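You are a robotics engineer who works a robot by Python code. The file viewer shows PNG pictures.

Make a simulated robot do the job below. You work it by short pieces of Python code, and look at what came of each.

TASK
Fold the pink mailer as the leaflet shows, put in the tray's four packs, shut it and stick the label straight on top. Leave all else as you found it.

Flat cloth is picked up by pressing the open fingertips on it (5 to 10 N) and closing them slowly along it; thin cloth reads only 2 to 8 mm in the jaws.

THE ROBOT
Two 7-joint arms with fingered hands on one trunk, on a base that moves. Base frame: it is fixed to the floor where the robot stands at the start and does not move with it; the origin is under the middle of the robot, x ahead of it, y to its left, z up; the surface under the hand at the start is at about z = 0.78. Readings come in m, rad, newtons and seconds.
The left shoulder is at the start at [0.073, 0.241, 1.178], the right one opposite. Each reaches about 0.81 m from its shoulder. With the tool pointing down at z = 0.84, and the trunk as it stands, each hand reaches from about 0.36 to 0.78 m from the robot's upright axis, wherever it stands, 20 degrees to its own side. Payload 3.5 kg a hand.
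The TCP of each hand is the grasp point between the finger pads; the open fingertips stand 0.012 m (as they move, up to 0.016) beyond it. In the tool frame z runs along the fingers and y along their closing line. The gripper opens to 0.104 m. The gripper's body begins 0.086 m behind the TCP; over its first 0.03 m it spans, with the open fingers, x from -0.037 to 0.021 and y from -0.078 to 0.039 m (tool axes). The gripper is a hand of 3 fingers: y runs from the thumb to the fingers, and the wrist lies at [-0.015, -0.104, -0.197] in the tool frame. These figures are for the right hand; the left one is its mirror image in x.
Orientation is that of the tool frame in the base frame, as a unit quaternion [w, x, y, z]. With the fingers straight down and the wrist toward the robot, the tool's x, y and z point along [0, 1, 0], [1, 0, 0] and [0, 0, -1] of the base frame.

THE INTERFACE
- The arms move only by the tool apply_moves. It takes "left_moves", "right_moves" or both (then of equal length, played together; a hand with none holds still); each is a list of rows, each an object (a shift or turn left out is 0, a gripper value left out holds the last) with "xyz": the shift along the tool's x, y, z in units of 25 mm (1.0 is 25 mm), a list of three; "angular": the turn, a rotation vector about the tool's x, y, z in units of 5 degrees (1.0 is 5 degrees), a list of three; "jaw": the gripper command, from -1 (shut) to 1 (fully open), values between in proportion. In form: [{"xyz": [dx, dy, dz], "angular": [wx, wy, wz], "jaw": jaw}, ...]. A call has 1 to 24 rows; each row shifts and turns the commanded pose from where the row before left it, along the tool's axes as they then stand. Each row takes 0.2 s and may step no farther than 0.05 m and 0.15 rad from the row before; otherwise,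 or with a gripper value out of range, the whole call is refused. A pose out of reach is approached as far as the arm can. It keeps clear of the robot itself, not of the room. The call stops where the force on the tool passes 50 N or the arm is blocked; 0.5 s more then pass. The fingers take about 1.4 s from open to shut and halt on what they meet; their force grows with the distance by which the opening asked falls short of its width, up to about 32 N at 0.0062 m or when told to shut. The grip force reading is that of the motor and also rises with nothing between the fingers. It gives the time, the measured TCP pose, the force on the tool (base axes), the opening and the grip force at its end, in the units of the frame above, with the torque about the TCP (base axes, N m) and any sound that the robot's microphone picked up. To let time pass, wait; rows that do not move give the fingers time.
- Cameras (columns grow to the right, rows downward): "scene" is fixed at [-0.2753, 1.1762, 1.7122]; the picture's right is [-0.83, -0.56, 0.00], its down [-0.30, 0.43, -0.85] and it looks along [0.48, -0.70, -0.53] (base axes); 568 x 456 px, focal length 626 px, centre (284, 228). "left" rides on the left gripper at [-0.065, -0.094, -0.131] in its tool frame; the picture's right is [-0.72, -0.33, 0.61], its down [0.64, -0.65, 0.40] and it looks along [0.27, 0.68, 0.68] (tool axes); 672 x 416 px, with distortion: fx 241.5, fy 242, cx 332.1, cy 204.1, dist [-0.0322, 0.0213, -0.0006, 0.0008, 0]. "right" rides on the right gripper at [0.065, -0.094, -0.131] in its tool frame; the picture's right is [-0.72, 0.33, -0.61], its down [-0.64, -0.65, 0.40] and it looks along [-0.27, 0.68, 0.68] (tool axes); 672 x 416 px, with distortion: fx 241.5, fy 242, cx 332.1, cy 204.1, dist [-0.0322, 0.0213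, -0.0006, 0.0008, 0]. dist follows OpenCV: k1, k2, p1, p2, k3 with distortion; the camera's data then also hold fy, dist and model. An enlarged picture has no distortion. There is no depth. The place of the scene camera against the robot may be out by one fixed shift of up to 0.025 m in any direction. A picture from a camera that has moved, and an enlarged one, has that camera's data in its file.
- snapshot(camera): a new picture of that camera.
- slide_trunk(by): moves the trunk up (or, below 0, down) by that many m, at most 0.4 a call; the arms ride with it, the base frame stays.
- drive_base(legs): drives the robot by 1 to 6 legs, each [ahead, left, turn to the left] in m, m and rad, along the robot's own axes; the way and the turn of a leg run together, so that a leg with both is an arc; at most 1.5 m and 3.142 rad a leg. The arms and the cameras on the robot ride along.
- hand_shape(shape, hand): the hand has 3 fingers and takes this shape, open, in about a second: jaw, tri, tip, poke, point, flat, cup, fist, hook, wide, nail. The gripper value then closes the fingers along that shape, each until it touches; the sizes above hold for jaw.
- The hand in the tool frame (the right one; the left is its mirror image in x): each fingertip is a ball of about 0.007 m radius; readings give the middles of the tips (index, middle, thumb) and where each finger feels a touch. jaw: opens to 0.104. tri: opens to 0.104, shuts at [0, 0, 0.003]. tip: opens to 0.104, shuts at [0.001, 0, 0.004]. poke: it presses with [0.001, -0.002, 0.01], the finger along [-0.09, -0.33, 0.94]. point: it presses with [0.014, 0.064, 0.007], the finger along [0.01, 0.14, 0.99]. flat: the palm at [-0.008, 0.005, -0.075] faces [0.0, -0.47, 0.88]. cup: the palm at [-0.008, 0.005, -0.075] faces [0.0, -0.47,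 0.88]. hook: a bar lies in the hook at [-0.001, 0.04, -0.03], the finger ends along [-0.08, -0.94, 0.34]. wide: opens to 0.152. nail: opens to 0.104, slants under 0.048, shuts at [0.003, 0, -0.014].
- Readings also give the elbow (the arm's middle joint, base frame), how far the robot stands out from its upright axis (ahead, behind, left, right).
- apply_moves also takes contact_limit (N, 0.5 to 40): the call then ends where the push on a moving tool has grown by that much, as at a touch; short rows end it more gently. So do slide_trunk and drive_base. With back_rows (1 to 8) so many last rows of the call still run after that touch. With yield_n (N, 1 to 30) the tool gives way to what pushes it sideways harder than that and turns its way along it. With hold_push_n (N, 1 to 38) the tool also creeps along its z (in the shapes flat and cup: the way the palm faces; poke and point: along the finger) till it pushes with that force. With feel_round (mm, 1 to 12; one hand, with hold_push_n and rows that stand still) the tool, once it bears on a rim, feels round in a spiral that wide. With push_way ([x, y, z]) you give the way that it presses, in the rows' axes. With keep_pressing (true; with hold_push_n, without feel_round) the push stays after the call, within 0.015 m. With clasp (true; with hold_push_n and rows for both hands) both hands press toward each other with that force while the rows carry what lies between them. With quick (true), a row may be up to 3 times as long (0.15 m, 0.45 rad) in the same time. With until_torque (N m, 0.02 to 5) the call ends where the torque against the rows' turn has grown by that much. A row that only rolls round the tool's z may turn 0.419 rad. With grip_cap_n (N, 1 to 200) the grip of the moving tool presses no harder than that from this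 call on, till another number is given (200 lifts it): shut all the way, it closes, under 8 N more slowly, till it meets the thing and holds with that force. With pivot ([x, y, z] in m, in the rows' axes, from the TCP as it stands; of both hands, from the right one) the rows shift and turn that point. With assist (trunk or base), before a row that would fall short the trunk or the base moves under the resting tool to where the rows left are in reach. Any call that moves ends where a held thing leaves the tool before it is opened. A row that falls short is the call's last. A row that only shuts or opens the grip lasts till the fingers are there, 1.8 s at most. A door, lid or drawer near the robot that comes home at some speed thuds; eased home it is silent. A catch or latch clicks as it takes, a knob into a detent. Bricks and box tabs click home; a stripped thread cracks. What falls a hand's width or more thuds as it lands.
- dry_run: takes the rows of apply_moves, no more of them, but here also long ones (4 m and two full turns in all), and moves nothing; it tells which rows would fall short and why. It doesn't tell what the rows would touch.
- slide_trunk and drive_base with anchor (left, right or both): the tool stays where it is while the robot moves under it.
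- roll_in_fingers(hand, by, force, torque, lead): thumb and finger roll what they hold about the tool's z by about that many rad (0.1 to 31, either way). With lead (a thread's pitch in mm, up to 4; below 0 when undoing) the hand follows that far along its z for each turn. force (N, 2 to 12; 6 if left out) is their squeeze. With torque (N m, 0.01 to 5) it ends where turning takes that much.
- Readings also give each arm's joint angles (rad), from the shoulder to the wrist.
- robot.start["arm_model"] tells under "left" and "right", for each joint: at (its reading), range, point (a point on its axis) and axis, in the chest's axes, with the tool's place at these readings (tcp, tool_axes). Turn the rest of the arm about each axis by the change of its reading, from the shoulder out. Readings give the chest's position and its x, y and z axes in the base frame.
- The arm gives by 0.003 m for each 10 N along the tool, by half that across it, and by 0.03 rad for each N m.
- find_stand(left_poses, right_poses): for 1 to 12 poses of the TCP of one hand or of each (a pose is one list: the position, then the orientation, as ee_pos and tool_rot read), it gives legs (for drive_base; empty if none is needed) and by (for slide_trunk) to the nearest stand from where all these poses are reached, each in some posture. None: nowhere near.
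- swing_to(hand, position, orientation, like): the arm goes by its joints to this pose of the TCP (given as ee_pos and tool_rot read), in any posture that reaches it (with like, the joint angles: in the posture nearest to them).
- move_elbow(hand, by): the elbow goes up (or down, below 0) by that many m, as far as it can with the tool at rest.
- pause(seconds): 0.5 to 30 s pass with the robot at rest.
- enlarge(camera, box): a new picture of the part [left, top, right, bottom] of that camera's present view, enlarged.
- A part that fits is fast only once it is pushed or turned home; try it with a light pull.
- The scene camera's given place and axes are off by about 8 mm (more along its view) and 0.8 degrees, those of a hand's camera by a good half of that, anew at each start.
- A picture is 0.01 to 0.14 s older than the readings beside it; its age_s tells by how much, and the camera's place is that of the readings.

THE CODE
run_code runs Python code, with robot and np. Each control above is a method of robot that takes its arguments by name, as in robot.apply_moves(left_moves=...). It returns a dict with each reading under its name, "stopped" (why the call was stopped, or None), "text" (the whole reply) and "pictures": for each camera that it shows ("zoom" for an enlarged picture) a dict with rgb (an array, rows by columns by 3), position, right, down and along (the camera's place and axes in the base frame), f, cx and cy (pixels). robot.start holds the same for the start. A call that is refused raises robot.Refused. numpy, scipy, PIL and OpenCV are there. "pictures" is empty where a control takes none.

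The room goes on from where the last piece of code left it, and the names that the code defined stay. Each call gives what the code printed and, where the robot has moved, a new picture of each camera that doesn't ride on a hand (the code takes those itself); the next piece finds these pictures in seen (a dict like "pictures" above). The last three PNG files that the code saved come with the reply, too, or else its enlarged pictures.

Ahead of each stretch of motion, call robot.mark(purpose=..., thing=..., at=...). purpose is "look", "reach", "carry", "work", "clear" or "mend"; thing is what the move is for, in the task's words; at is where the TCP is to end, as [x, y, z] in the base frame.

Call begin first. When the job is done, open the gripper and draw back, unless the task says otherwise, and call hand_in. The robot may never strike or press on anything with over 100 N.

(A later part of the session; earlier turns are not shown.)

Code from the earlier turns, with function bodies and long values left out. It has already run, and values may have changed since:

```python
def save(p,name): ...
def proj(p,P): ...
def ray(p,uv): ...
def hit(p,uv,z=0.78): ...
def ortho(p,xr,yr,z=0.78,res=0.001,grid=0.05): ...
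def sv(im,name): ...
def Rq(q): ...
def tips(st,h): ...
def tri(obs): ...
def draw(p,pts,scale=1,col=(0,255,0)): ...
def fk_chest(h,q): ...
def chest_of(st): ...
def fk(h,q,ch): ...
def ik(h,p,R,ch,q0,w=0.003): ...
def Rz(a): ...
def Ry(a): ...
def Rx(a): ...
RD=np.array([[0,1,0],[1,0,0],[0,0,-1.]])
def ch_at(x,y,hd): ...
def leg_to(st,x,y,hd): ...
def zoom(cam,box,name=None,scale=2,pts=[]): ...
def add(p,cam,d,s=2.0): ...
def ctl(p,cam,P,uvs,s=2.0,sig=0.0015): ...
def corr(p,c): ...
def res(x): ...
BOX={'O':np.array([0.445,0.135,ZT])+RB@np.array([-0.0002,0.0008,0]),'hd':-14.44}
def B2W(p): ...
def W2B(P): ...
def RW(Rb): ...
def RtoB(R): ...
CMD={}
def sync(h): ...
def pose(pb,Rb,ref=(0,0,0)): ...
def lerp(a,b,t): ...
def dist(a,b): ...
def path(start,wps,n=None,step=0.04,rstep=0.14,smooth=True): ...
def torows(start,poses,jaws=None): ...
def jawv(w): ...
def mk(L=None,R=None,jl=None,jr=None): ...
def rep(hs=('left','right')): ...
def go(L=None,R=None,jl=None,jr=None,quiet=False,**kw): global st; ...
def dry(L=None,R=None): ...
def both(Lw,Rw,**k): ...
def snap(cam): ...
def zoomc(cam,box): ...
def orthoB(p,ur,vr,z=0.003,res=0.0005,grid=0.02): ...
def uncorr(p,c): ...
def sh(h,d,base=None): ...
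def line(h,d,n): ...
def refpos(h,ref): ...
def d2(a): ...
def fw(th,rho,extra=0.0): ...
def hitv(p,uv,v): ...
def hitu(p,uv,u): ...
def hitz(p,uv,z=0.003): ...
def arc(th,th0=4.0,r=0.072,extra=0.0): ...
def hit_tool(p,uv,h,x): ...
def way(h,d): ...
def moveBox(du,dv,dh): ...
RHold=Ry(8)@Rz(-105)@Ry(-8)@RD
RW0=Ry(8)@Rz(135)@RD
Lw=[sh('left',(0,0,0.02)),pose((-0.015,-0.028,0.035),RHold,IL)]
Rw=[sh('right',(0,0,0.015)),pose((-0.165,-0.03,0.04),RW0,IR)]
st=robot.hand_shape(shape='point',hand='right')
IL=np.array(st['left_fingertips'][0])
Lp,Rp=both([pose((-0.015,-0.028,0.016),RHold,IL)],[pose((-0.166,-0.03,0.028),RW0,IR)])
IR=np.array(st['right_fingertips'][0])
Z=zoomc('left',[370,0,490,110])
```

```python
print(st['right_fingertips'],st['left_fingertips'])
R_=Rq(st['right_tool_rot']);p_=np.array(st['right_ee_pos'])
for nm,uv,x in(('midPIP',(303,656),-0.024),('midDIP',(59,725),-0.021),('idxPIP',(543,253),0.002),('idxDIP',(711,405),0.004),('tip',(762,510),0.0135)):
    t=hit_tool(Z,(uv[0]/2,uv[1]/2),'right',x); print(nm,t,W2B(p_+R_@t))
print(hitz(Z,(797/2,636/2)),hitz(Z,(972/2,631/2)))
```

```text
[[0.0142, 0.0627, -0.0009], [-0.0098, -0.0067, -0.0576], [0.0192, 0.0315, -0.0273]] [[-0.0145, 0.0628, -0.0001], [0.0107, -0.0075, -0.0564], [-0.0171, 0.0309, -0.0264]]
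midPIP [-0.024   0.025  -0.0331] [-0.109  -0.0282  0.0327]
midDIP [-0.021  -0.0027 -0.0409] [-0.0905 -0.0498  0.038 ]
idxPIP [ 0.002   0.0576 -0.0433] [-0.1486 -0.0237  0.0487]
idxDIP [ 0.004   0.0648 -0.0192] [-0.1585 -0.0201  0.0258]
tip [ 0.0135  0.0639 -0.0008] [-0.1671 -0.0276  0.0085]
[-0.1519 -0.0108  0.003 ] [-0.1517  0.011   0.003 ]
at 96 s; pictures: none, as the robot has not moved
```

```python
IR=np.array([0.0138,0.0632,-0.0005])
print(refpos('right',IR))
go(R=[sh('right',d) for d in ((0.003,0,-0.001),(0.006,0,-0.0015),(0.008,0,-0.0015),(0.010,0,-0.0015),(0.012,0,-0.0015),(0.014,0,-0.0015),(0.015,0,-0.0015))],contact_limit=6)
print(st['right_fingertips'],refpos('right',IR))
Z=zoomc('left',[370,0,490,110]); sv(draw(Z,tips(st,'right'),2),'a.png')
```

```text
[-0.1669 -0.0283  0.0081]
t 98.3 stopped: None
right tcp [-0.0974 -0.0629  0.0005] err [0.5 0.  2.1] 0.12 F [-1.6  0.   1.3] w 0.0 gf 0.0 elb [-0.17 -0.32  0.27]
   tips [[-152.2, -27.5, 9.0], [-77.6, -60.6, 55.8], [-129.0, -54.4, 32.7]]
   >> left_still pressing with: 14
   >> left_touch: [[-0.0122, 0.0631, 0.0038], -, -]
   >> right_touch: [[0.0126, 0.0631, 0.0054], -, -]
   >> right joints allow a turn about the tool's z of: [4.014, -1.745]
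[[0.0138, 0.0643, -0.0006], [-0.0098, -0.0067, -0.0576], [0.0192, 0.0315, -0.0273]] [-0.1519 -0.0283  0.0066]
at 98 s; pictures: scene, a.png
```

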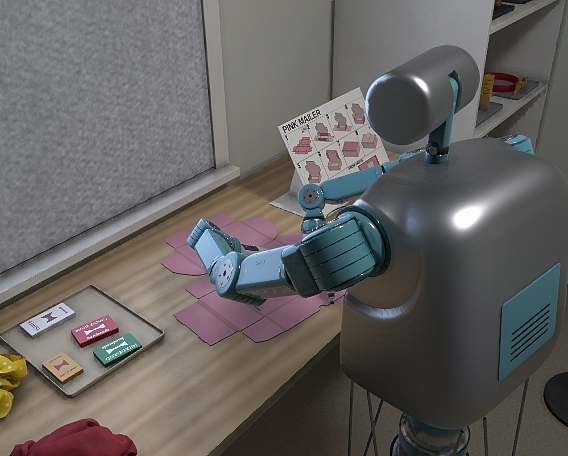

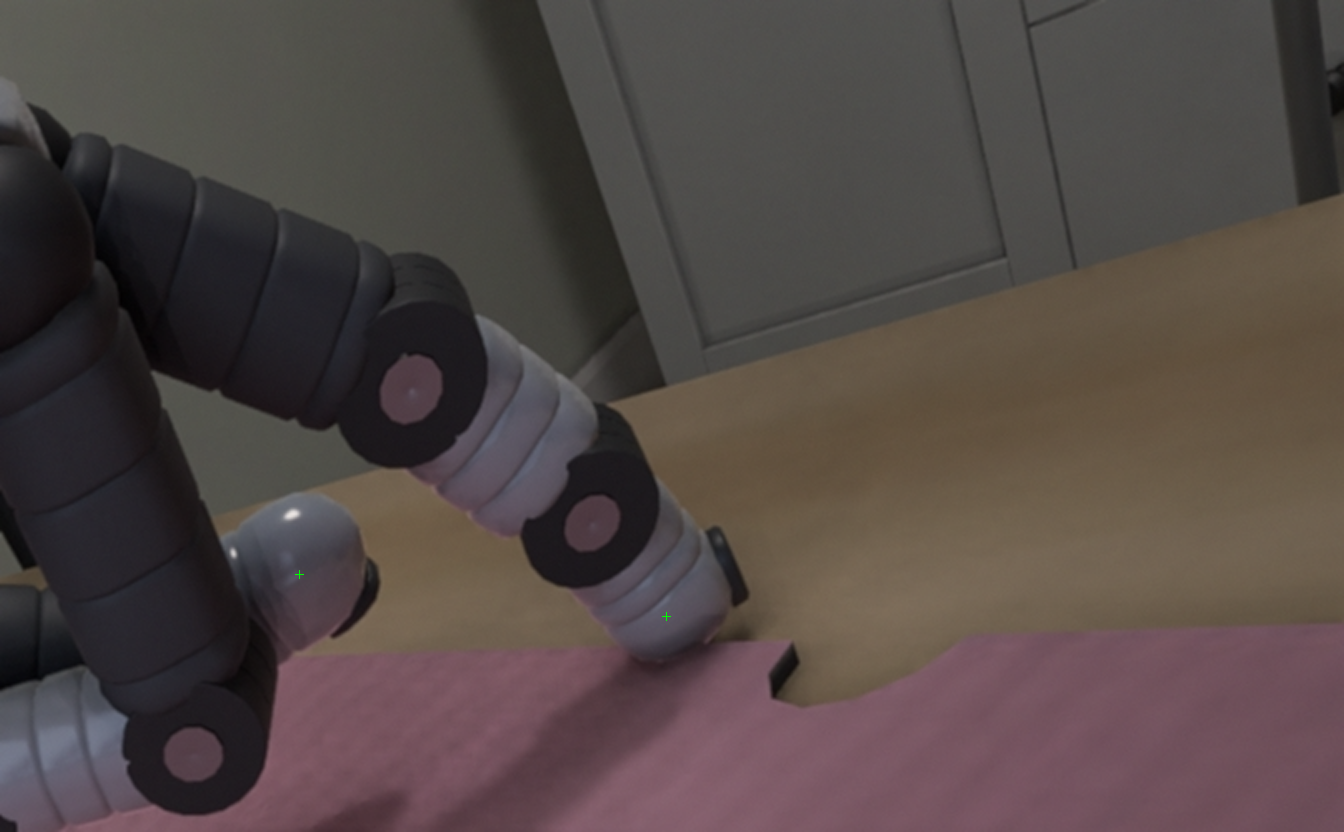

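```python
robot.mark(purpose='mend',thing='front wall edge',at=sh('right',(-0.007,0,-0.002))[0].tolist())
go(R=[sh('right',d) for d in ((-0.003,0,0.0005),(-0.006,0,0.0),(-0.0075,0,-0.001))],quiet=True)
rep(('right',))
go(R=[CMD['right']]*7,hold_push_n=2.0,push_way=way('right',(0,0,-1)))
print(st['right_fingertips'],refpos('right',IR))
Z=zoomc('left',[370,0,490,110]); sv(draw(Z,tips(st,'right'),2),'a.png')
print(hitz(Z,(797/2,640/2)))
```

```text
t 99.5 stopped: None
right tcp [-0.1039 -0.063  -0.0023] err [ 1.5 -0.   0.3] 0.24 F [ 1.5 -0.2  1.6] w 0.0 gf 0.1 elb [-0.18 -0.32  0.26]
   tips [[-155.8, -29.7, 3.9], [-84.0, -60.8, 53.0], [-135.4, -54.5, 29.9]]
   >> left_still pressing with: 14
   >> left_touch: [[-0.0112, 0.0639, 0.0043], -, -]
   >> right_touch: [[0.012, 0.0602, 0.0059], -, -]
   >> right joints allow a turn about the tool's z of: [4.014, -1.745]
t 101.2 stopped: None
right tcp [-0.1047 -0.0626 -0.0024] err [0.8 0.3 0.2] 0.37 F [-0.  -0.8  2.2] w 0.096 gf 0.0 elb [-0.17 -0.32  0.27]
   tips [[-158.8, -28.3, 6.2], [-84.7, -60.5, 52.9], [-136.2, -54.3, 29.9]]
   >> left_mean force: [-3.7, -2.84, 14.19]
   >> left_still pressing with: 14
   >> left_touch: [[-0.0119, 0.0646, 0.0041], -, -]
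   >> right_mean force: [0.19, -0.53, 1.05]
   >> right_touch: [[0.013, 0.0618, 0.0052], -, -]
   >> right joints allow a turn about the tool's z of: [4.014, -1.745]
[[0.014, 0.0631, -0.0005], [-0.0098, -0.0067, -0.0576], [0.0192, 0.0315, -0.0273]] [-0.1587 -0.0281  0.0062]
[-0.1555 -0.0148  0.003 ]
at 101 s; pictures: scene, a.png
```

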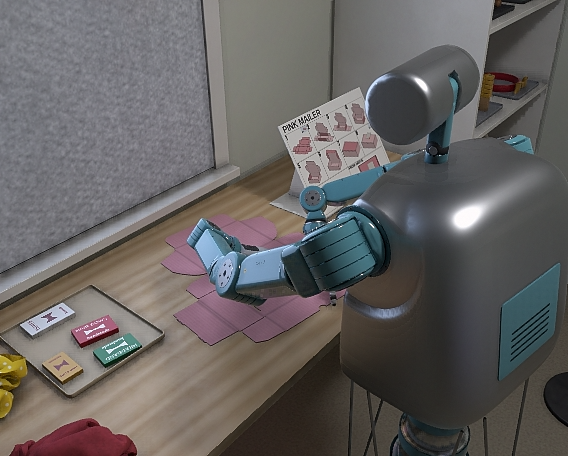

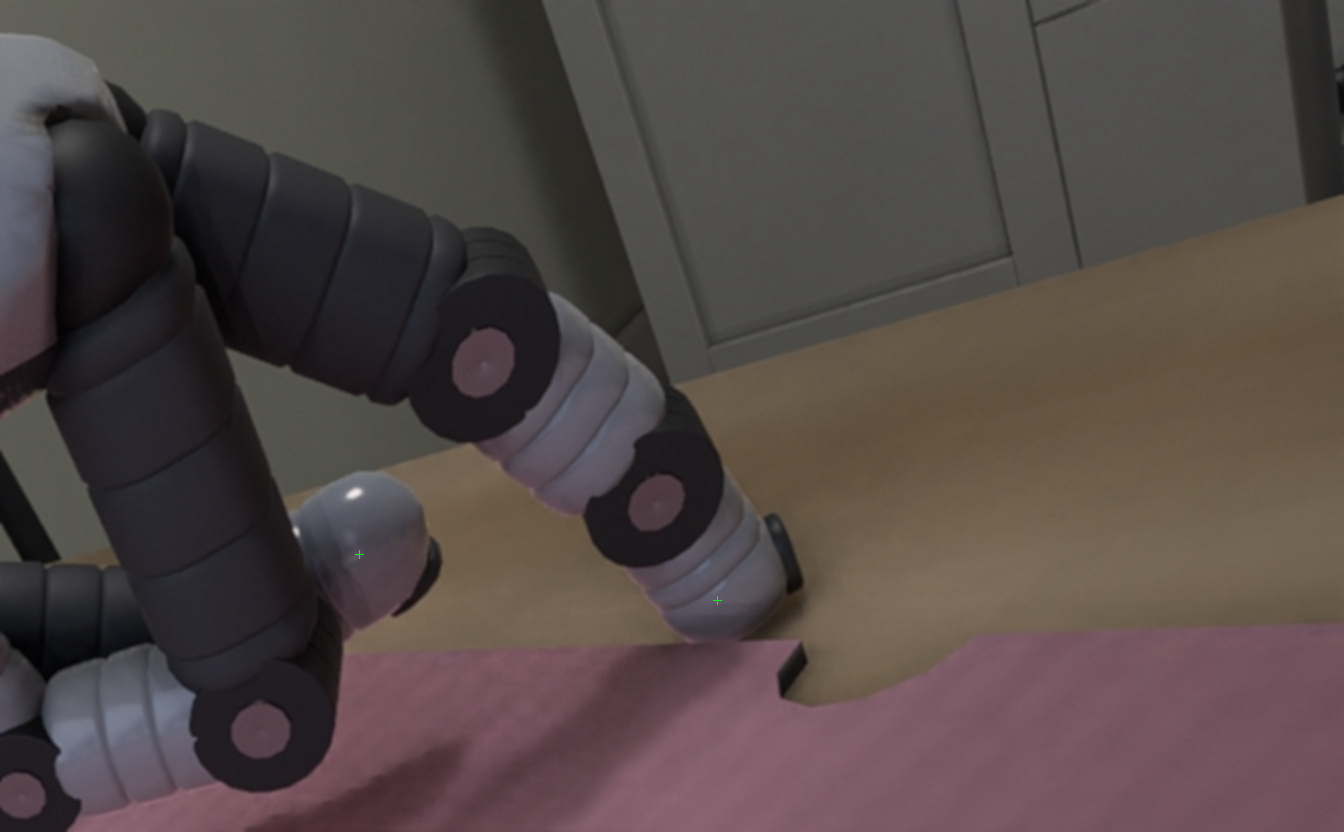

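```python
robot.mark(purpose='work',thing='front wall',at=sh('right',(0.005,0,0))[0].tolist())
go(R=[sh('right',d) for d in ((0.002,0,-0.0003),(0.004,0,-0.0006),(0.005,0,-0.0008),(0.005,0,-0.0008),(0.005,0,-0.0008))])
print(st['right_fingertips'],refpos('right',IR))
Z=zoomc('left',[370,0,490,110]); sv(draw(Z,tips(st,'right'),2),'a.png')
```

```text
t 102.7 stopped: None
right tcp [-0.1013 -0.0626 -0.0037] err [-1.6  0.1 -0.5] 0.19 F [-2.5 -0.1  3.7] w 0.0004 gf 0.1 elb [-0.17 -0.32  0.27]
   tips [[-155.8, -27.1, 3.7], [-81.2, -60.5, 51.5], [-132.8, -54.3, 28.7]]
   >> left_mean force: [-3.37, -3.15, 14.06]
   >> left_still pressing with: 14
   >> left_touch: [[-0.011, 0.0635, 0.0046], -, -]
   >> right_mean force: [-1.91, 0.11, 2.71]
   >> right_touch: [[0.0129, 0.0621, 0.0038], -, -]
   >> right joints allow a turn about the tool's z of: [4.014, -1.745]
[[0.0132, 0.0641, 0.0009], [-0.0098, -0.0067, -0.0576], [0.0192, 0.0315, -0.0273]] [-0.1537 -0.0281  0.0054]
at 103 s; pictures: scene, a.png
```

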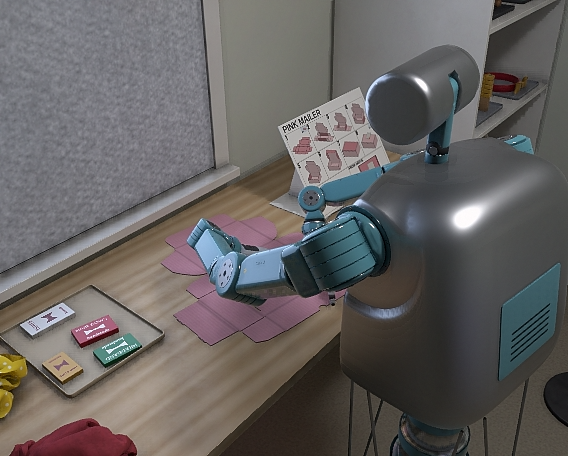

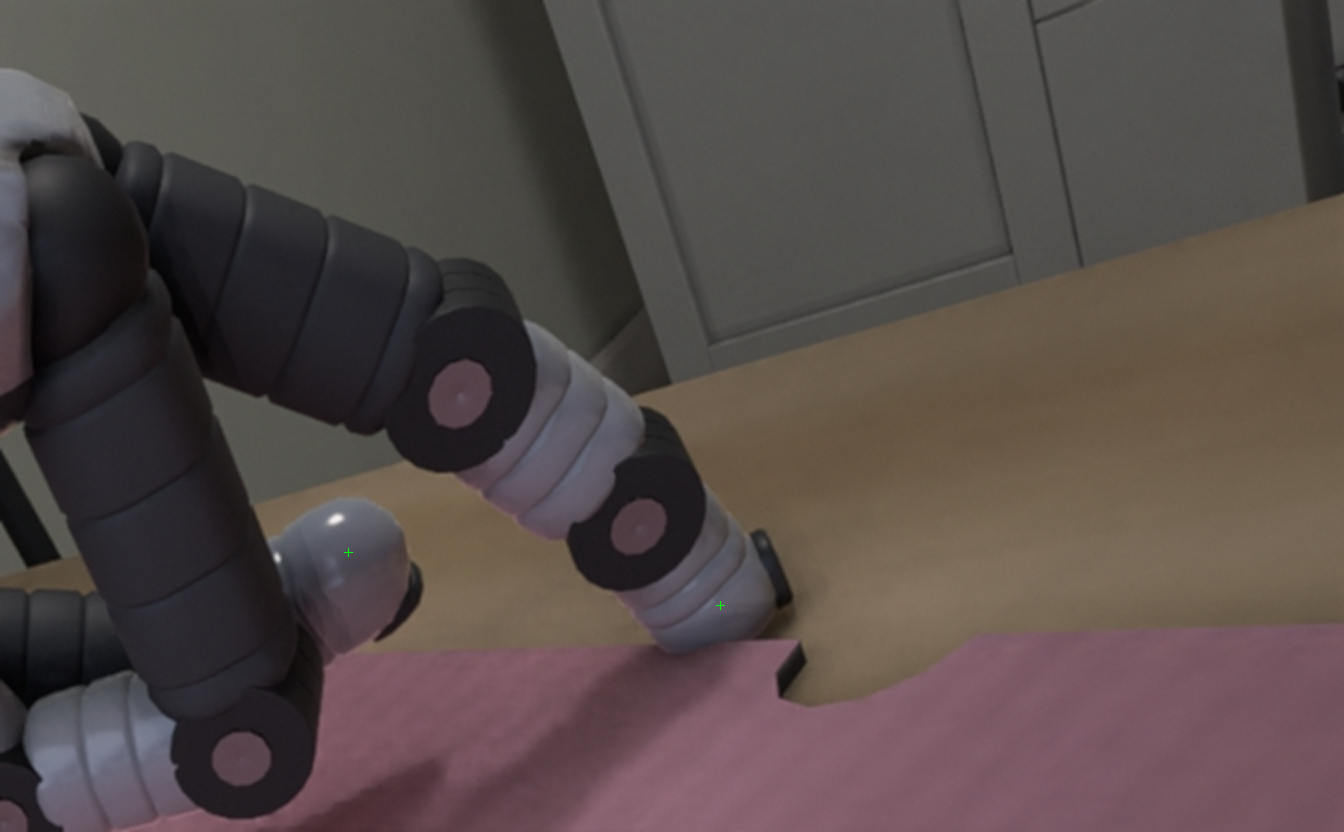

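```python
c0=refpos('right',IR)
def fp(du,dz,rho): return pose(c0+np.array([du,0,dz])/1000,Ry(8-rho)@Rz(135)@RD,IR)
P=[fp(*a) for a in((0.5,1.0,4),(1,1.8,12),(1.5,2.3,20),(2,2.6,28),(2.5,3,36),(3,3.5,44),(3.5,4,52))]
robot.mark(purpose='work',thing='front wall',at=P[-1][0].tolist())
go(R=P)
print(st['right_fingertips'],refpos('right',IR))
Z=zoomc('left',[370,0,490,110]); sv(draw(Z,tips(st,'right'),2),'a.png')
```

```text
t 104.7 stopped: None
right tcp [-0.1137 -0.0629  0.0469] err [-3.   0.2  0.1] 0.23 F [-3.  -0.4  2.8] w 0.096 gf 0.1 elb [-0.21 -0.4   0.29]
   tips [[-152.1, -29.9, 10.4], [-145.2, -60.8, 96.6], [-158.5, -54.3, 41.8]]
   >> left_still pressing with: 14
   >> left_touch: [[-0.0115, 0.0642, 0.0041], -, -]
   >> right_touch: [[0.0132, 0.0667, 0.0061], -, -]
   >> right joints allow a turn about the tool's z of: [2.618, -2.967]
[[0.014, 0.0608, -0.0002], [-0.0098, -0.0067, -0.0576], [0.0192, 0.0315, -0.0273]] [-0.1502 -0.0281  0.0094]
at 105 s; pictures: scene, a.png
```

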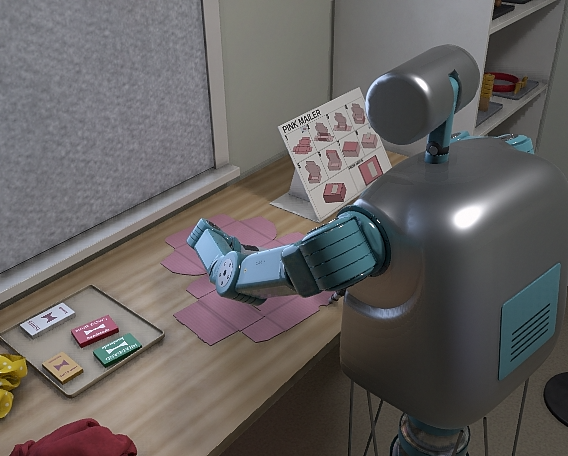

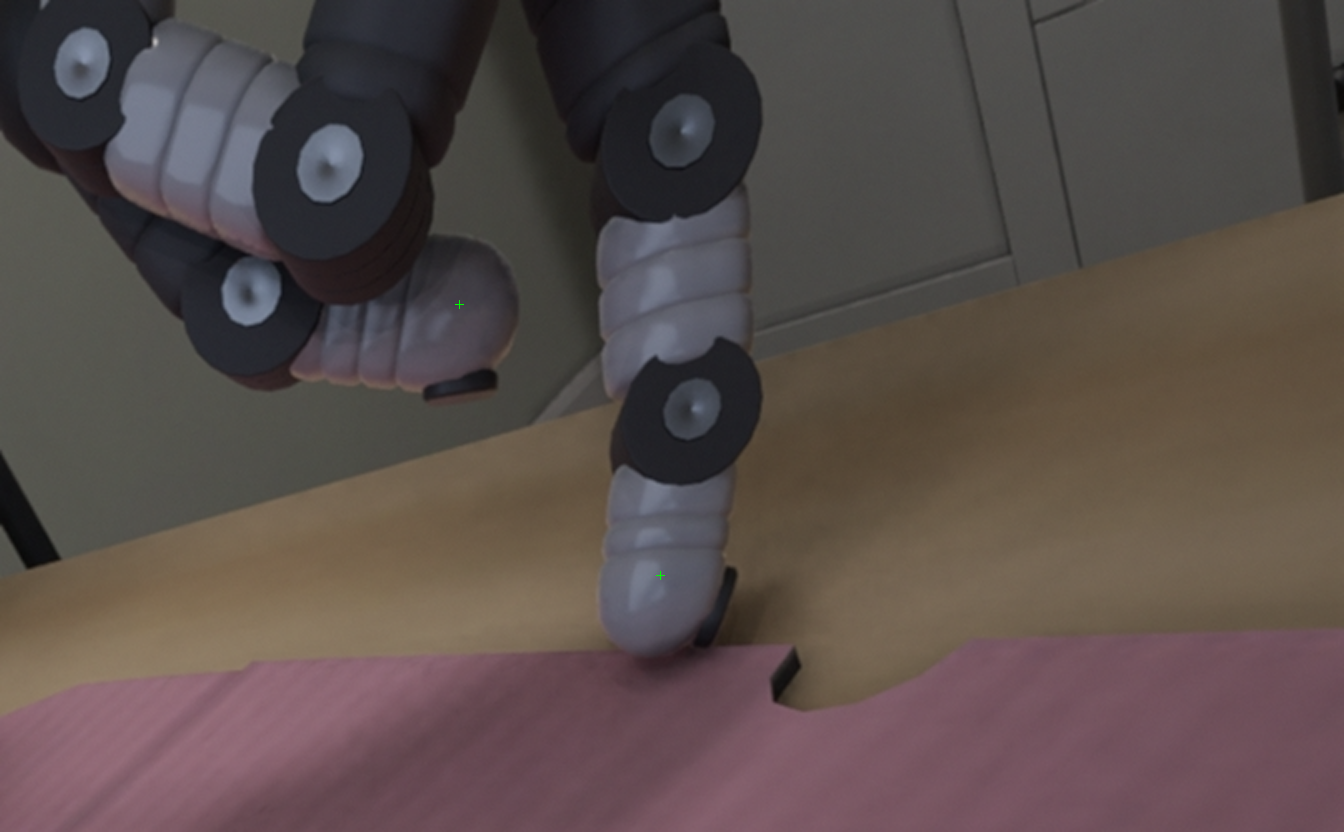

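```python
Lq=snap('left');Rq_=snap('right');save(Lq,'l.png');save(Rq_,'r.png')
sv(np.vstack([orthoB(Lq,(-0.30,-0.02),(-0.35,0.25),z=0.0,res=0.0007),orthoB(Rq_,(-0.30,-0.02),(-0.35,0.25),z=0.0,res=0.0007)]),'b.png')
print(hitz(Z,(0/2,577/2),0),hitz(Z,(1343/2,194/2),0),hitz(Z,(800/2,322/2),0))
```

```text
[-0.1848 -0.2739  0.    ] [-0.2278 -0.0063  0.    ] [-0.2247 -0.078   0.    ]
at 105 s; pictures: l.png, r.png, b.png
```

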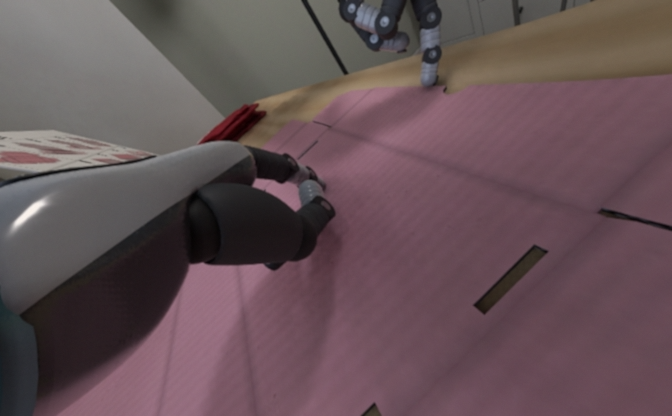

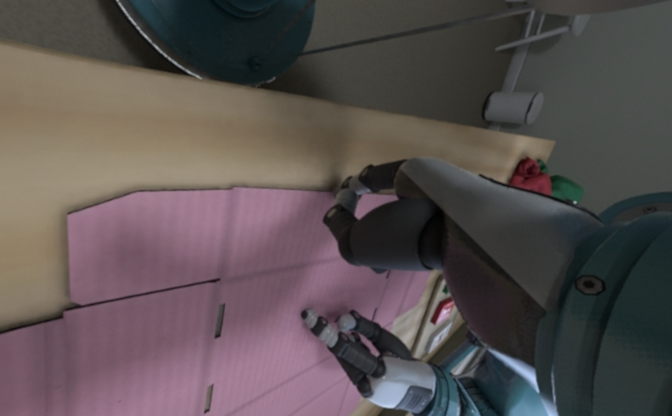

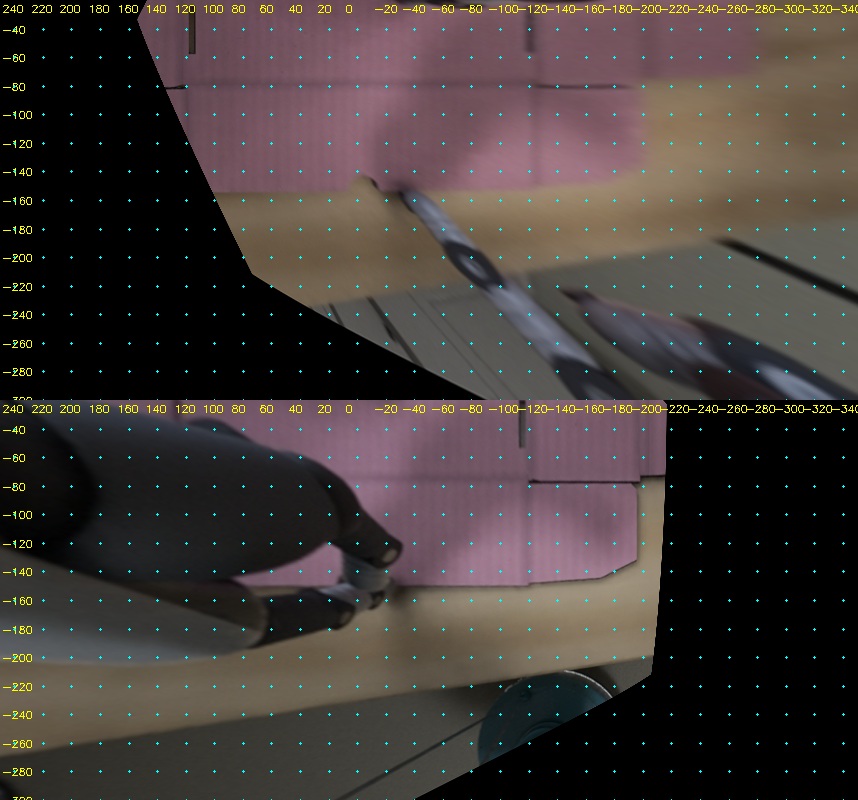

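```python
robot.mark(purpose='mend',thing='pink mailer, draw its front wall over the table edge',at=sh('left',(-0.1,0,0))[0].tolist())
sync('left')
go(R=[sh('right',(-0.007,0,0.003)),sh('right',(-0.016,0,0.007))],quiet=True)
go(L=[CMD['left']]*3,hold_push_n=7,keep_pressing=True,push_way=way('left',(0,0,-1)))
pL0=np.array(st['left_ee_pos']); pR0=np.array(st['right_ee_pos'])
st=robot.drive_base(legs=[[-0.10,0,0]]); print(st['text'])
d=np.array(st['left_ee_pos'])-pL0; print(d,np.array(st['right_ee_pos'])-pR0)
BOX['O']=BOX['O']+np.array([d[0],d[1],0]); sync('left');sync('right')
Lq=snap('left');Rq_=snap('right');save(Lq,'l.png');save(Rq_,'r.png')
sv(np.vstack([orthoB(Lq,(-0.20,0.08),(-0.35,0.25),res=0.0007),orthoB(Rq_,(-0.20,0.08),(-0.35,0.25),res=0.0007)]),'b.png')
rep()
```

```text
t 107.4 stopped: None
left tcp [ 0.0095  0.0298 -0.0049] err [-0.   0.5  1. ] 0.84 F [-1.2 -2.2  9.5] w 0.0959 gf 0.0 elb [-0.17  0.24  0.22]
   tips [[-17.9, -26.1, 8.9], [32.4, 42.2, 46.8], [-8.9, 8.6, 29.1]]
   >> left_mean force: [-2.4, -3.07, 10.22]
   >> left_still pressing with: 7
   >> left_touch: [[-0.0119, 0.0616, 0.0054], -, -]
   >> right_mean force: [-0.1, 0.15, -0.02]
   >> left joints allow a turn about the tool's z of: [0.175, -2.967]
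time: 109.0
left_ee_pos: [0.3748, 0.188, 0.7743]
left_tool_rot: [0.074, 0.964, -0.235, -0.095]
left_ft_force: [4.1, 2.3, 9.8]
left_moment: [-0.54, 0.42, 0.09]
left_gripper_width: 0.0959
left_finger_force: 0.1
left_shape: point
left_fingertips: [[-0.0147, 0.0606, 0.0002], [0.0107, -0.0075, -0.0564], [-0.0171, 0.0309, -0.0264]]
left_touch: [[-0.014, 0.0618, 0.0055], -, -]
left_joint angles: [1.011, 0.066, -0.667, 0.716, 1.382, -1.494, -1.457]
left_elbow: [0.2434, 0.4398, 0.997]
right_ee_pos: [0.2171, 0.1273, 0.8326]
right_tool_rot: [0.328, -0.253, 0.891, -0.187]
right_ft_force: [-0.4, 1.4, -0.2]
right_moment: [-0.05, 0.01, 0.01]
right_gripper_width: 0.0
right_finger_force: 0.0
right_shape: point
right_fingertips: [[0.0146, 0.0625, -0.0003], [-0.0098, -0.0067, -0.0576], [0.0192, 0.0315, -0.0273]]
right_joint angles: [1.278, 0.681, -1.721, 2.306, 0.702, -1.086, -0.794]
right_elbow: [0.0603, -0.1824, 1.0667]
trunk travel left (down, up): [-0.277, 0.478]
robot x, y, heading: [-0.1242, 0.2877, -0.263]
stands out: [0.626, 0.24, 0.317, 0.472]
chest position: [-0.0719, 0.274, 1.1823]
chest axes: [[0.9558, -0.2548, -0.1467], [0.2575, 0.9663, -0.0003], [0.1419, -0.0375, 0.9892]]
[-0.0914  0.0269 -0.0008] [-0.0952  0.0259  0.0012]
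t 109.0 stopped: None
left tcp [ 0.0095  0.0298 -0.0057] err [0. 0. 0.] 0.0 F [3.5 3.2 9.8] w 0.0959 gf 0.1 elb [-0.18  0.25  0.22]
   tips [[-18.4, -24.3, 7.7], [32.1, 42.4, 46.1], [-8.9, 8.5, 28.3]]
right tcp [-0.1302 -0.0652  0.0526] err [0. 0. 0.] 0.0 F [-0.7  1.3 -0.2] w 0.0 gf 0.0 elb [-0.21 -0.4   0.29]
   tips [[-169.3, -31.4, 14.5], [-162.1, -62.6, 101.9], [-174.9, -56.4, 47.0]]
   >> left_touch: [[-0.014, 0.0618, 0.0055], -, -]
at 109 s; pictures: scene, l.png, r.png, b.png
```

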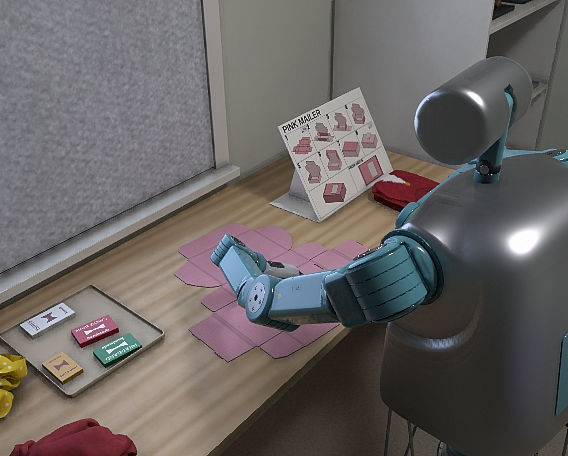

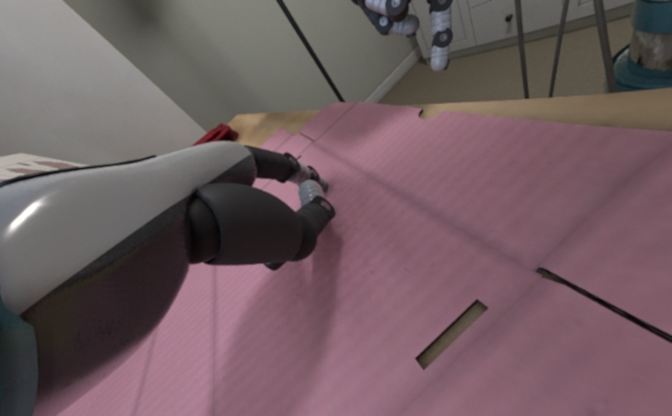

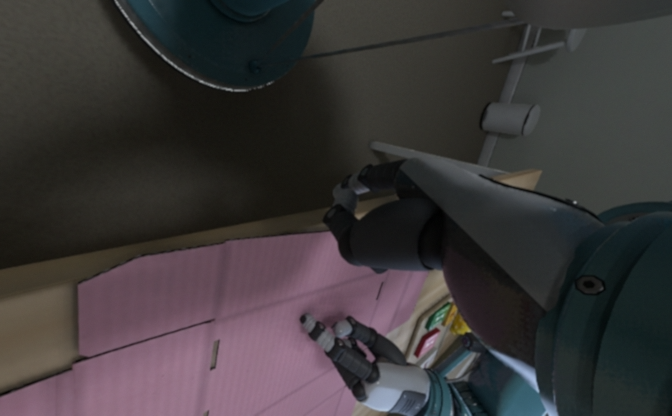

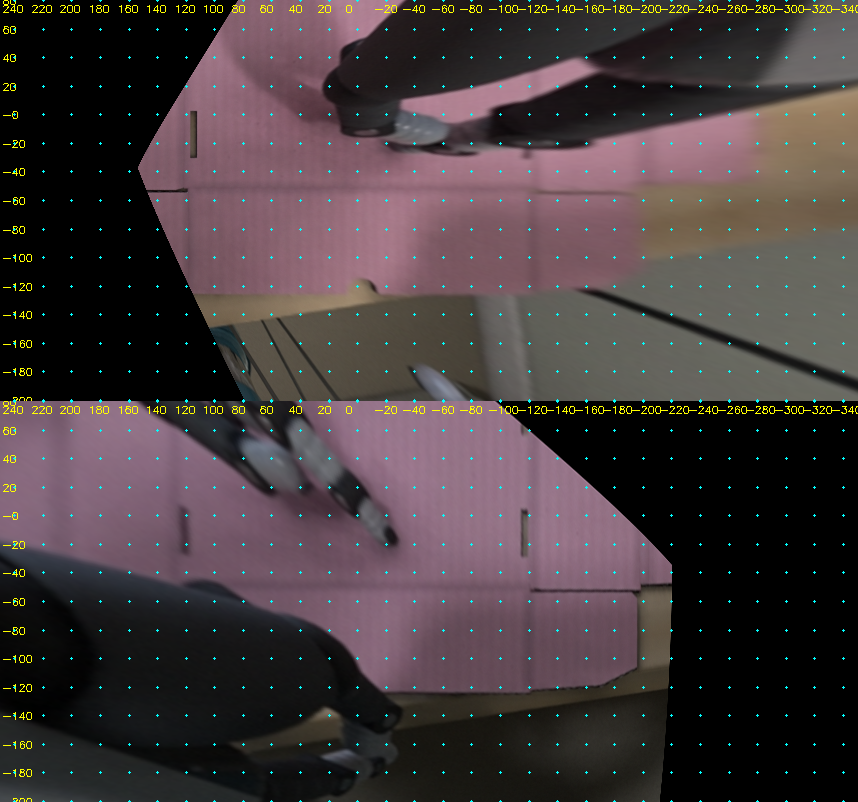

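```python
moveBox(0.0287,0.0,-0.2)
IL=np.array([-0.0138,0.0625,-0.0003])
go(L=[sh('left',(-0.001,0,0.006)),sh('left',(0.012,0,0.014)),sh('left',(0.026,0,0.012))],quiet=True)
sync('left'); print(refpos('left',IL))
go(L=path(CMD['left'],[pose((-0.012,-0.03,0.011),RHold,IL)],step=0.006),quiet=True)
go(L=[CMD['left']]*6,hold_push_n=6,push_way=way('left',(0,0,-1)))
pL0=np.array(st['left_ee_pos'])
go(L=line('left',(-0.034,0,0),10),hold_push_n=6,keep_pressing=True,push_way=way('left',(0,0,-1)))
Lq=snap('left');Rq_=snap('right')
sv(np.vstack([orthoB(Lq,(-0.22,0.06),(-0.35,0.25),res=0.0007),orthoB(Rq_,(-0.22,0.06),(-0.35,0.25),res=0.0007)]),'b.png')
```

```text
[-0.0208 -0.0264  0.0206]
t 111.4 stopped: None
left tcp [0.0066 0.0281 0.0007] err [-9.2  2.   2.7] 0.87 F [0.2 0.8 0.2] w 0.0959 gf 0.1 elb [-0.17  0.2   0.28]
   tips [[-21.2, -27.8, 14.0], [28.7, 40.8, 52.7], [-11.9, 6.6, 34.4]]
   >> left_mean force: [-0.31, 0.23, 0.0]
   >> left hand out of reach, approached as far as the arm can: row 2 (row 2: the arm is stretched; short by 0.0 m and 0.0 rad)
   >> right_mean force: [-0.24, -0.01, -0.01]
   >> left joints allow a turn about the tool's z of: [0.0, 0.0]
t 112.3 stopped: None
left tcp [ 0.0013  0.0281 -0.0044] err [28.7 -0.  -5.1] 0.16 F [-0.6  0.1 -0.2] w 0.0 gf 0.1 elb [-0.18  0.2   0.28]
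   tips [[-25.2, -29.2, 9.3], [23.5, 40.7, 47.6], [-17.2, 6.6, 29.4]]
   >> left_still pressing with: 6
   >> left_touch: [[-0.0133, 0.0616, 0.0058], -, -]
   >> left hand out of reach, approached as far as the arm can: row 2 (row 2: joint 4 at its end (1 is at the shoulder); short by 0.0 m and 0.0 rad)
   >> left joints allow a turn about the tool's z of: [0.0, 0.0]
at 112 s; pictures: scene, b.png
```

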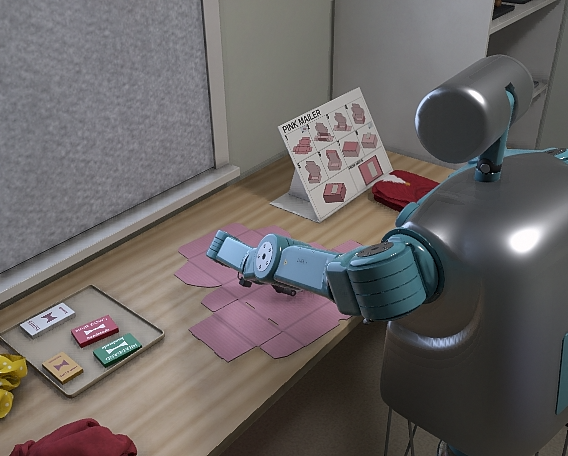

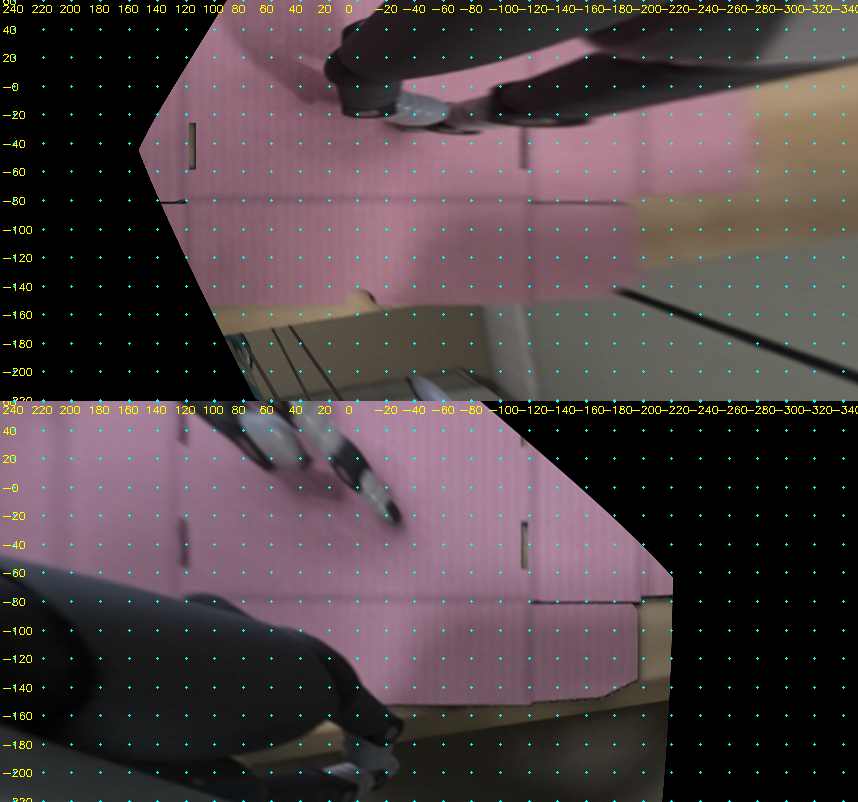

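```python
RHold=Rz(-88)@Ry(-8)@RD
sync('left')
P=path(CMD['left'],[pose((-0.02,-0.03,0.016),Ry(3)@Rz(-95)@Ry(-8)@RD,IL),pose((-0.010,-0.03,0.012),RHold,IL)],rstep=0.1)
r=dry(P+[pose((-0.010,-0.03,0.005),RHold,IL),pose((-0.045,-0.03,0.005),RHold,IL)])
if 'every row is in reach' in r['text']:
    go(L=P)
    go(L=[CMD['left']]*6,hold_push_n=6,push_way=way('left',(0,0,-1)))
    go(L=line('left',(-0.034,0,0),10),hold_push_n=6,keep_pressing=True,push_way=way('left',(0,0,-1)))
    Lq=snap('left');Rq_=snap('right')
    sv(np.vstack([orthoB(Lq,(-0.22,0.06),(-0.35,0.25),res=0.0007),orthoB(Rq_,(-0.22,0.06),(-0.35,0.25),res=0.0007)]),'b.png')
```

```text
every row is in reach
left fingertips at the last pose, as now bent (base frame): [[0.334, 0.136, 0.784], [0.373, 0.207, 0.831], [0.338, 0.171, 0.807]]
t 113.6 stopped: None
left tcp [-0.0016  0.0319  0.004 ] err [-3.2 -0.4  1. ] 0.23 F [-0.1  0.8  0. ] w 0.0 gf 0.0 elb [-0.24  0.29  0.18]
   tips [[-12.4, -31.1, 12.9], [8.5, 47.4, 58.9], [-17.8, 4.4, 34.3]]
   >> left joints allow a turn about the tool's z of: [0.698, -1.745]
t 115.3 stopped: None
left tcp [ 0.0002  0.0308 -0.0019] err [-1.5 -1.5 -4.9] 0.66 F [-0.1  1.5  4.3] w 0.0 gf 0.0 elb [-0.24  0.29  0.18]
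   tips [[-10.7, -32.1, 7.9], [10.3, 47.0, 52.7], [-16.1, 3.7, 28.8]]
   >> left_mean force: [0.06, 1.13, 3.21]
   >> left_touch: [[-0.0145, 0.0611, 0.0051], -, -]
   >> right_mean force: [0.17, 0.02, 0.15]
   >> left joints allow a turn about the tool's z of: [0.698, -1.745]
t 117.9 stopped: None
left tcp [-0.0336  0.0298 -0.0018] err [ 0.2 -1.   0.1] 0.66 F [ 2.6 -0.2  5.9] w 0.096 gf 0.2 elb [-0.27  0.3   0.17]
   tips [[-45.3, -32.0, 8.0], [-23.9, 46.3, 52.8], [-49.7, 2.6, 29.0]]
   >> left_still pressing with: 6
   >> left_touch: [[-0.0144, 0.062, 0.0036], -, -]
   >> left joints allow a turn about the tool's z of: [1.222, -1.571]
at 118 s; pictures: scene, b.png
```

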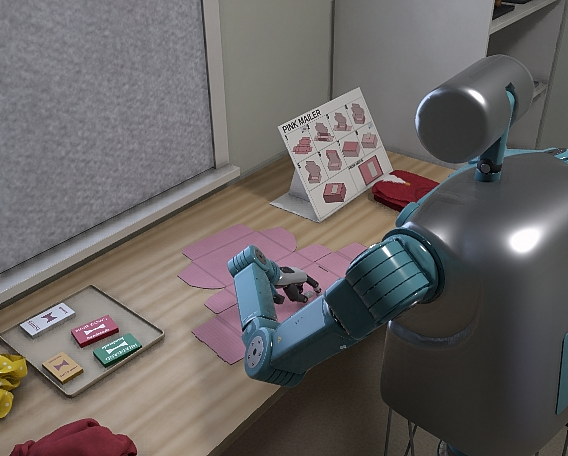

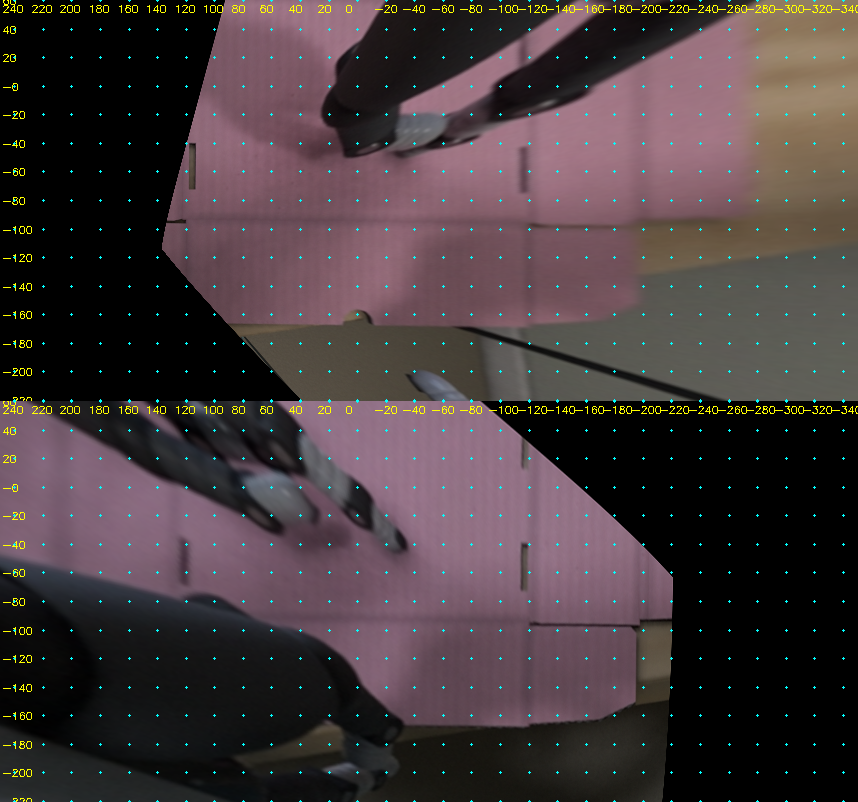

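```python
moveBox(-0.0152,0.0,-0.4)
RW1=Ry(-44)@Rz(135)@RD
def fpol(phi,r,v=-0.097,R=RW1): return pose(np.array([-0.080,v,0.0014])+r*d2(phi),R,IR)
robot.mark(purpose='work',thing='pink mailer, hold the base down',at=CMD['left'][0].tolist())
go(L=[CMD['left']]*3,hold_push_n=17,keep_pressing=True,push_way=way('left',(0,0,-1)),quiet=True)
print(refpos('right',IR))
P1=path(CMD['right'],[pose((-0.178,-0.08,0.002),RW1,IR),pose((-0.165,-0.097,-0.013),RW1,IR),fpol(-11,0.070)],step=0.015)
P2=[fpol(*a) for a in((-4,0.067),(3,0.065),(11,0.063),(19,0.062))]
r=dry(None,P1+P2+[fpol(60,0.061),fpol(105,0.061)])
robot.mark(purpose='reach',thing='front wall, from below',at=P1[-1][0].tolist())
go(R=P1)
Z=zoomc('left',[330,0,560,140]); sv(draw(Z,tips(st,'right'),2),'a.png'); save(snap('right'),'r.png')
```

```text
[-0.1825 -0.0323  0.0147]
every row is in reach
right fingertips at the last pose, as now bent (base frame): [[0.287, 0.078, 0.84], [0.286, 0.046, 0.927], [0.276, 0.056, 0.872]]
t 120.7 stopped: None
right tcp [-0.1111 -0.131   0.0254] err [-1.9  0.9 -0.1] 0.13 F [-1.  -1.  -0.4] w 0.0 gf 0.0 elb [-0.26 -0.45  0.31]
   tips [[-150.0, -96.9, -11.6], [-142.8, -129.0, 74.9], [-155.9, -122.3, 20.1]]
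   >> left_still pressing with: 17
   >> left_touch: [[-0.0148, 0.0637, 0.0046], -, -]
   >> right_touch: [[0.0098, 0.056, -0.0109], -, -]
   >> right joints allow a turn about the tool's z of: [2.269, -2.793]
at 121 s; pictures: scene, a.png, r.png
```

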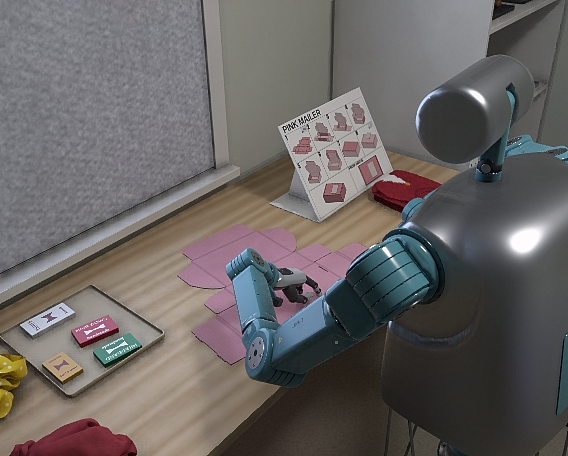

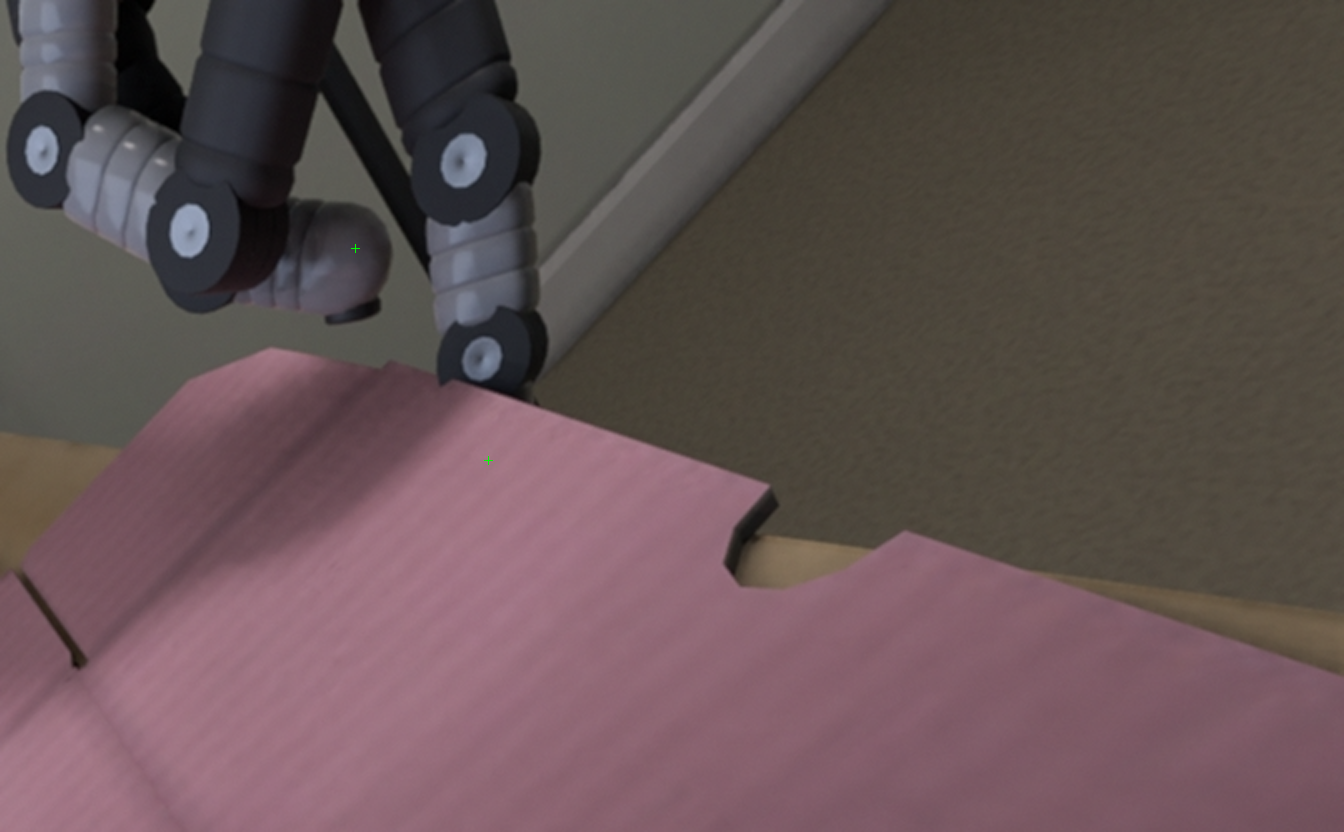

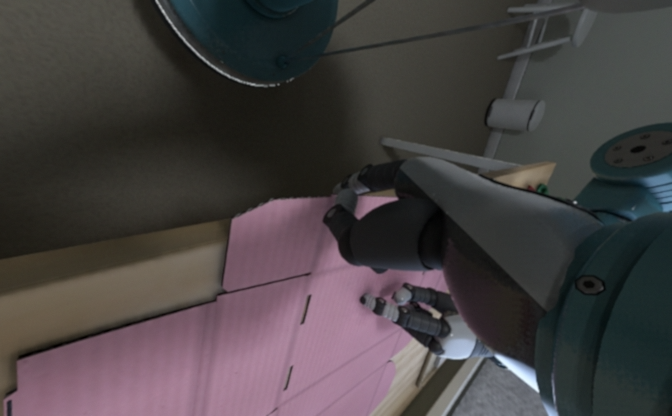

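```python
P2=[fpol(*a) for a in((-6,0.067),(0,0.064),(7,0.062),(15,0.060),(24,0.059),(33,0.059),(33,0.059),(33,0.059))]
robot.mark(purpose='work',thing='front wall',at=fpol(100,0.06)[0].tolist())
go(R=P2)
Z=zoomc('left',[330,0,672,210]); sv(draw(Z,tips(st,'right'),2),'a.png'); save(snap('right'),'r.png')
```

```text
t 122.6 stopped: None
right tcp [-0.0938 -0.1298  0.0693] err [-3.8  2.2 -1.7] 0.43 F [-5.3 -0.4 -1.8] w 0.0958 gf 0.1 elb [-0.25 -0.45  0.33]
   tips [[-132.3, -95.8, 32.0], [-125.4, -127.7, 118.9], [-138.6, -121.4, 64.1]]
   >> left_mean force: [1.18, 2.8, 17.01]
   >> left_still pressing with: 17
   >> left_touch: [[-0.0134, 0.0636, 0.0039], -, -]
   >> right_mean force: [-5.09, -0.07, -1.71]
   >> right_touch: [[0.0101, 0.056, -0.0128], -, -]
   >> right joints allow a turn about the tool's z of: [2.967, -2.967]
at 123 s; pictures: scene, a.png, r.png
```

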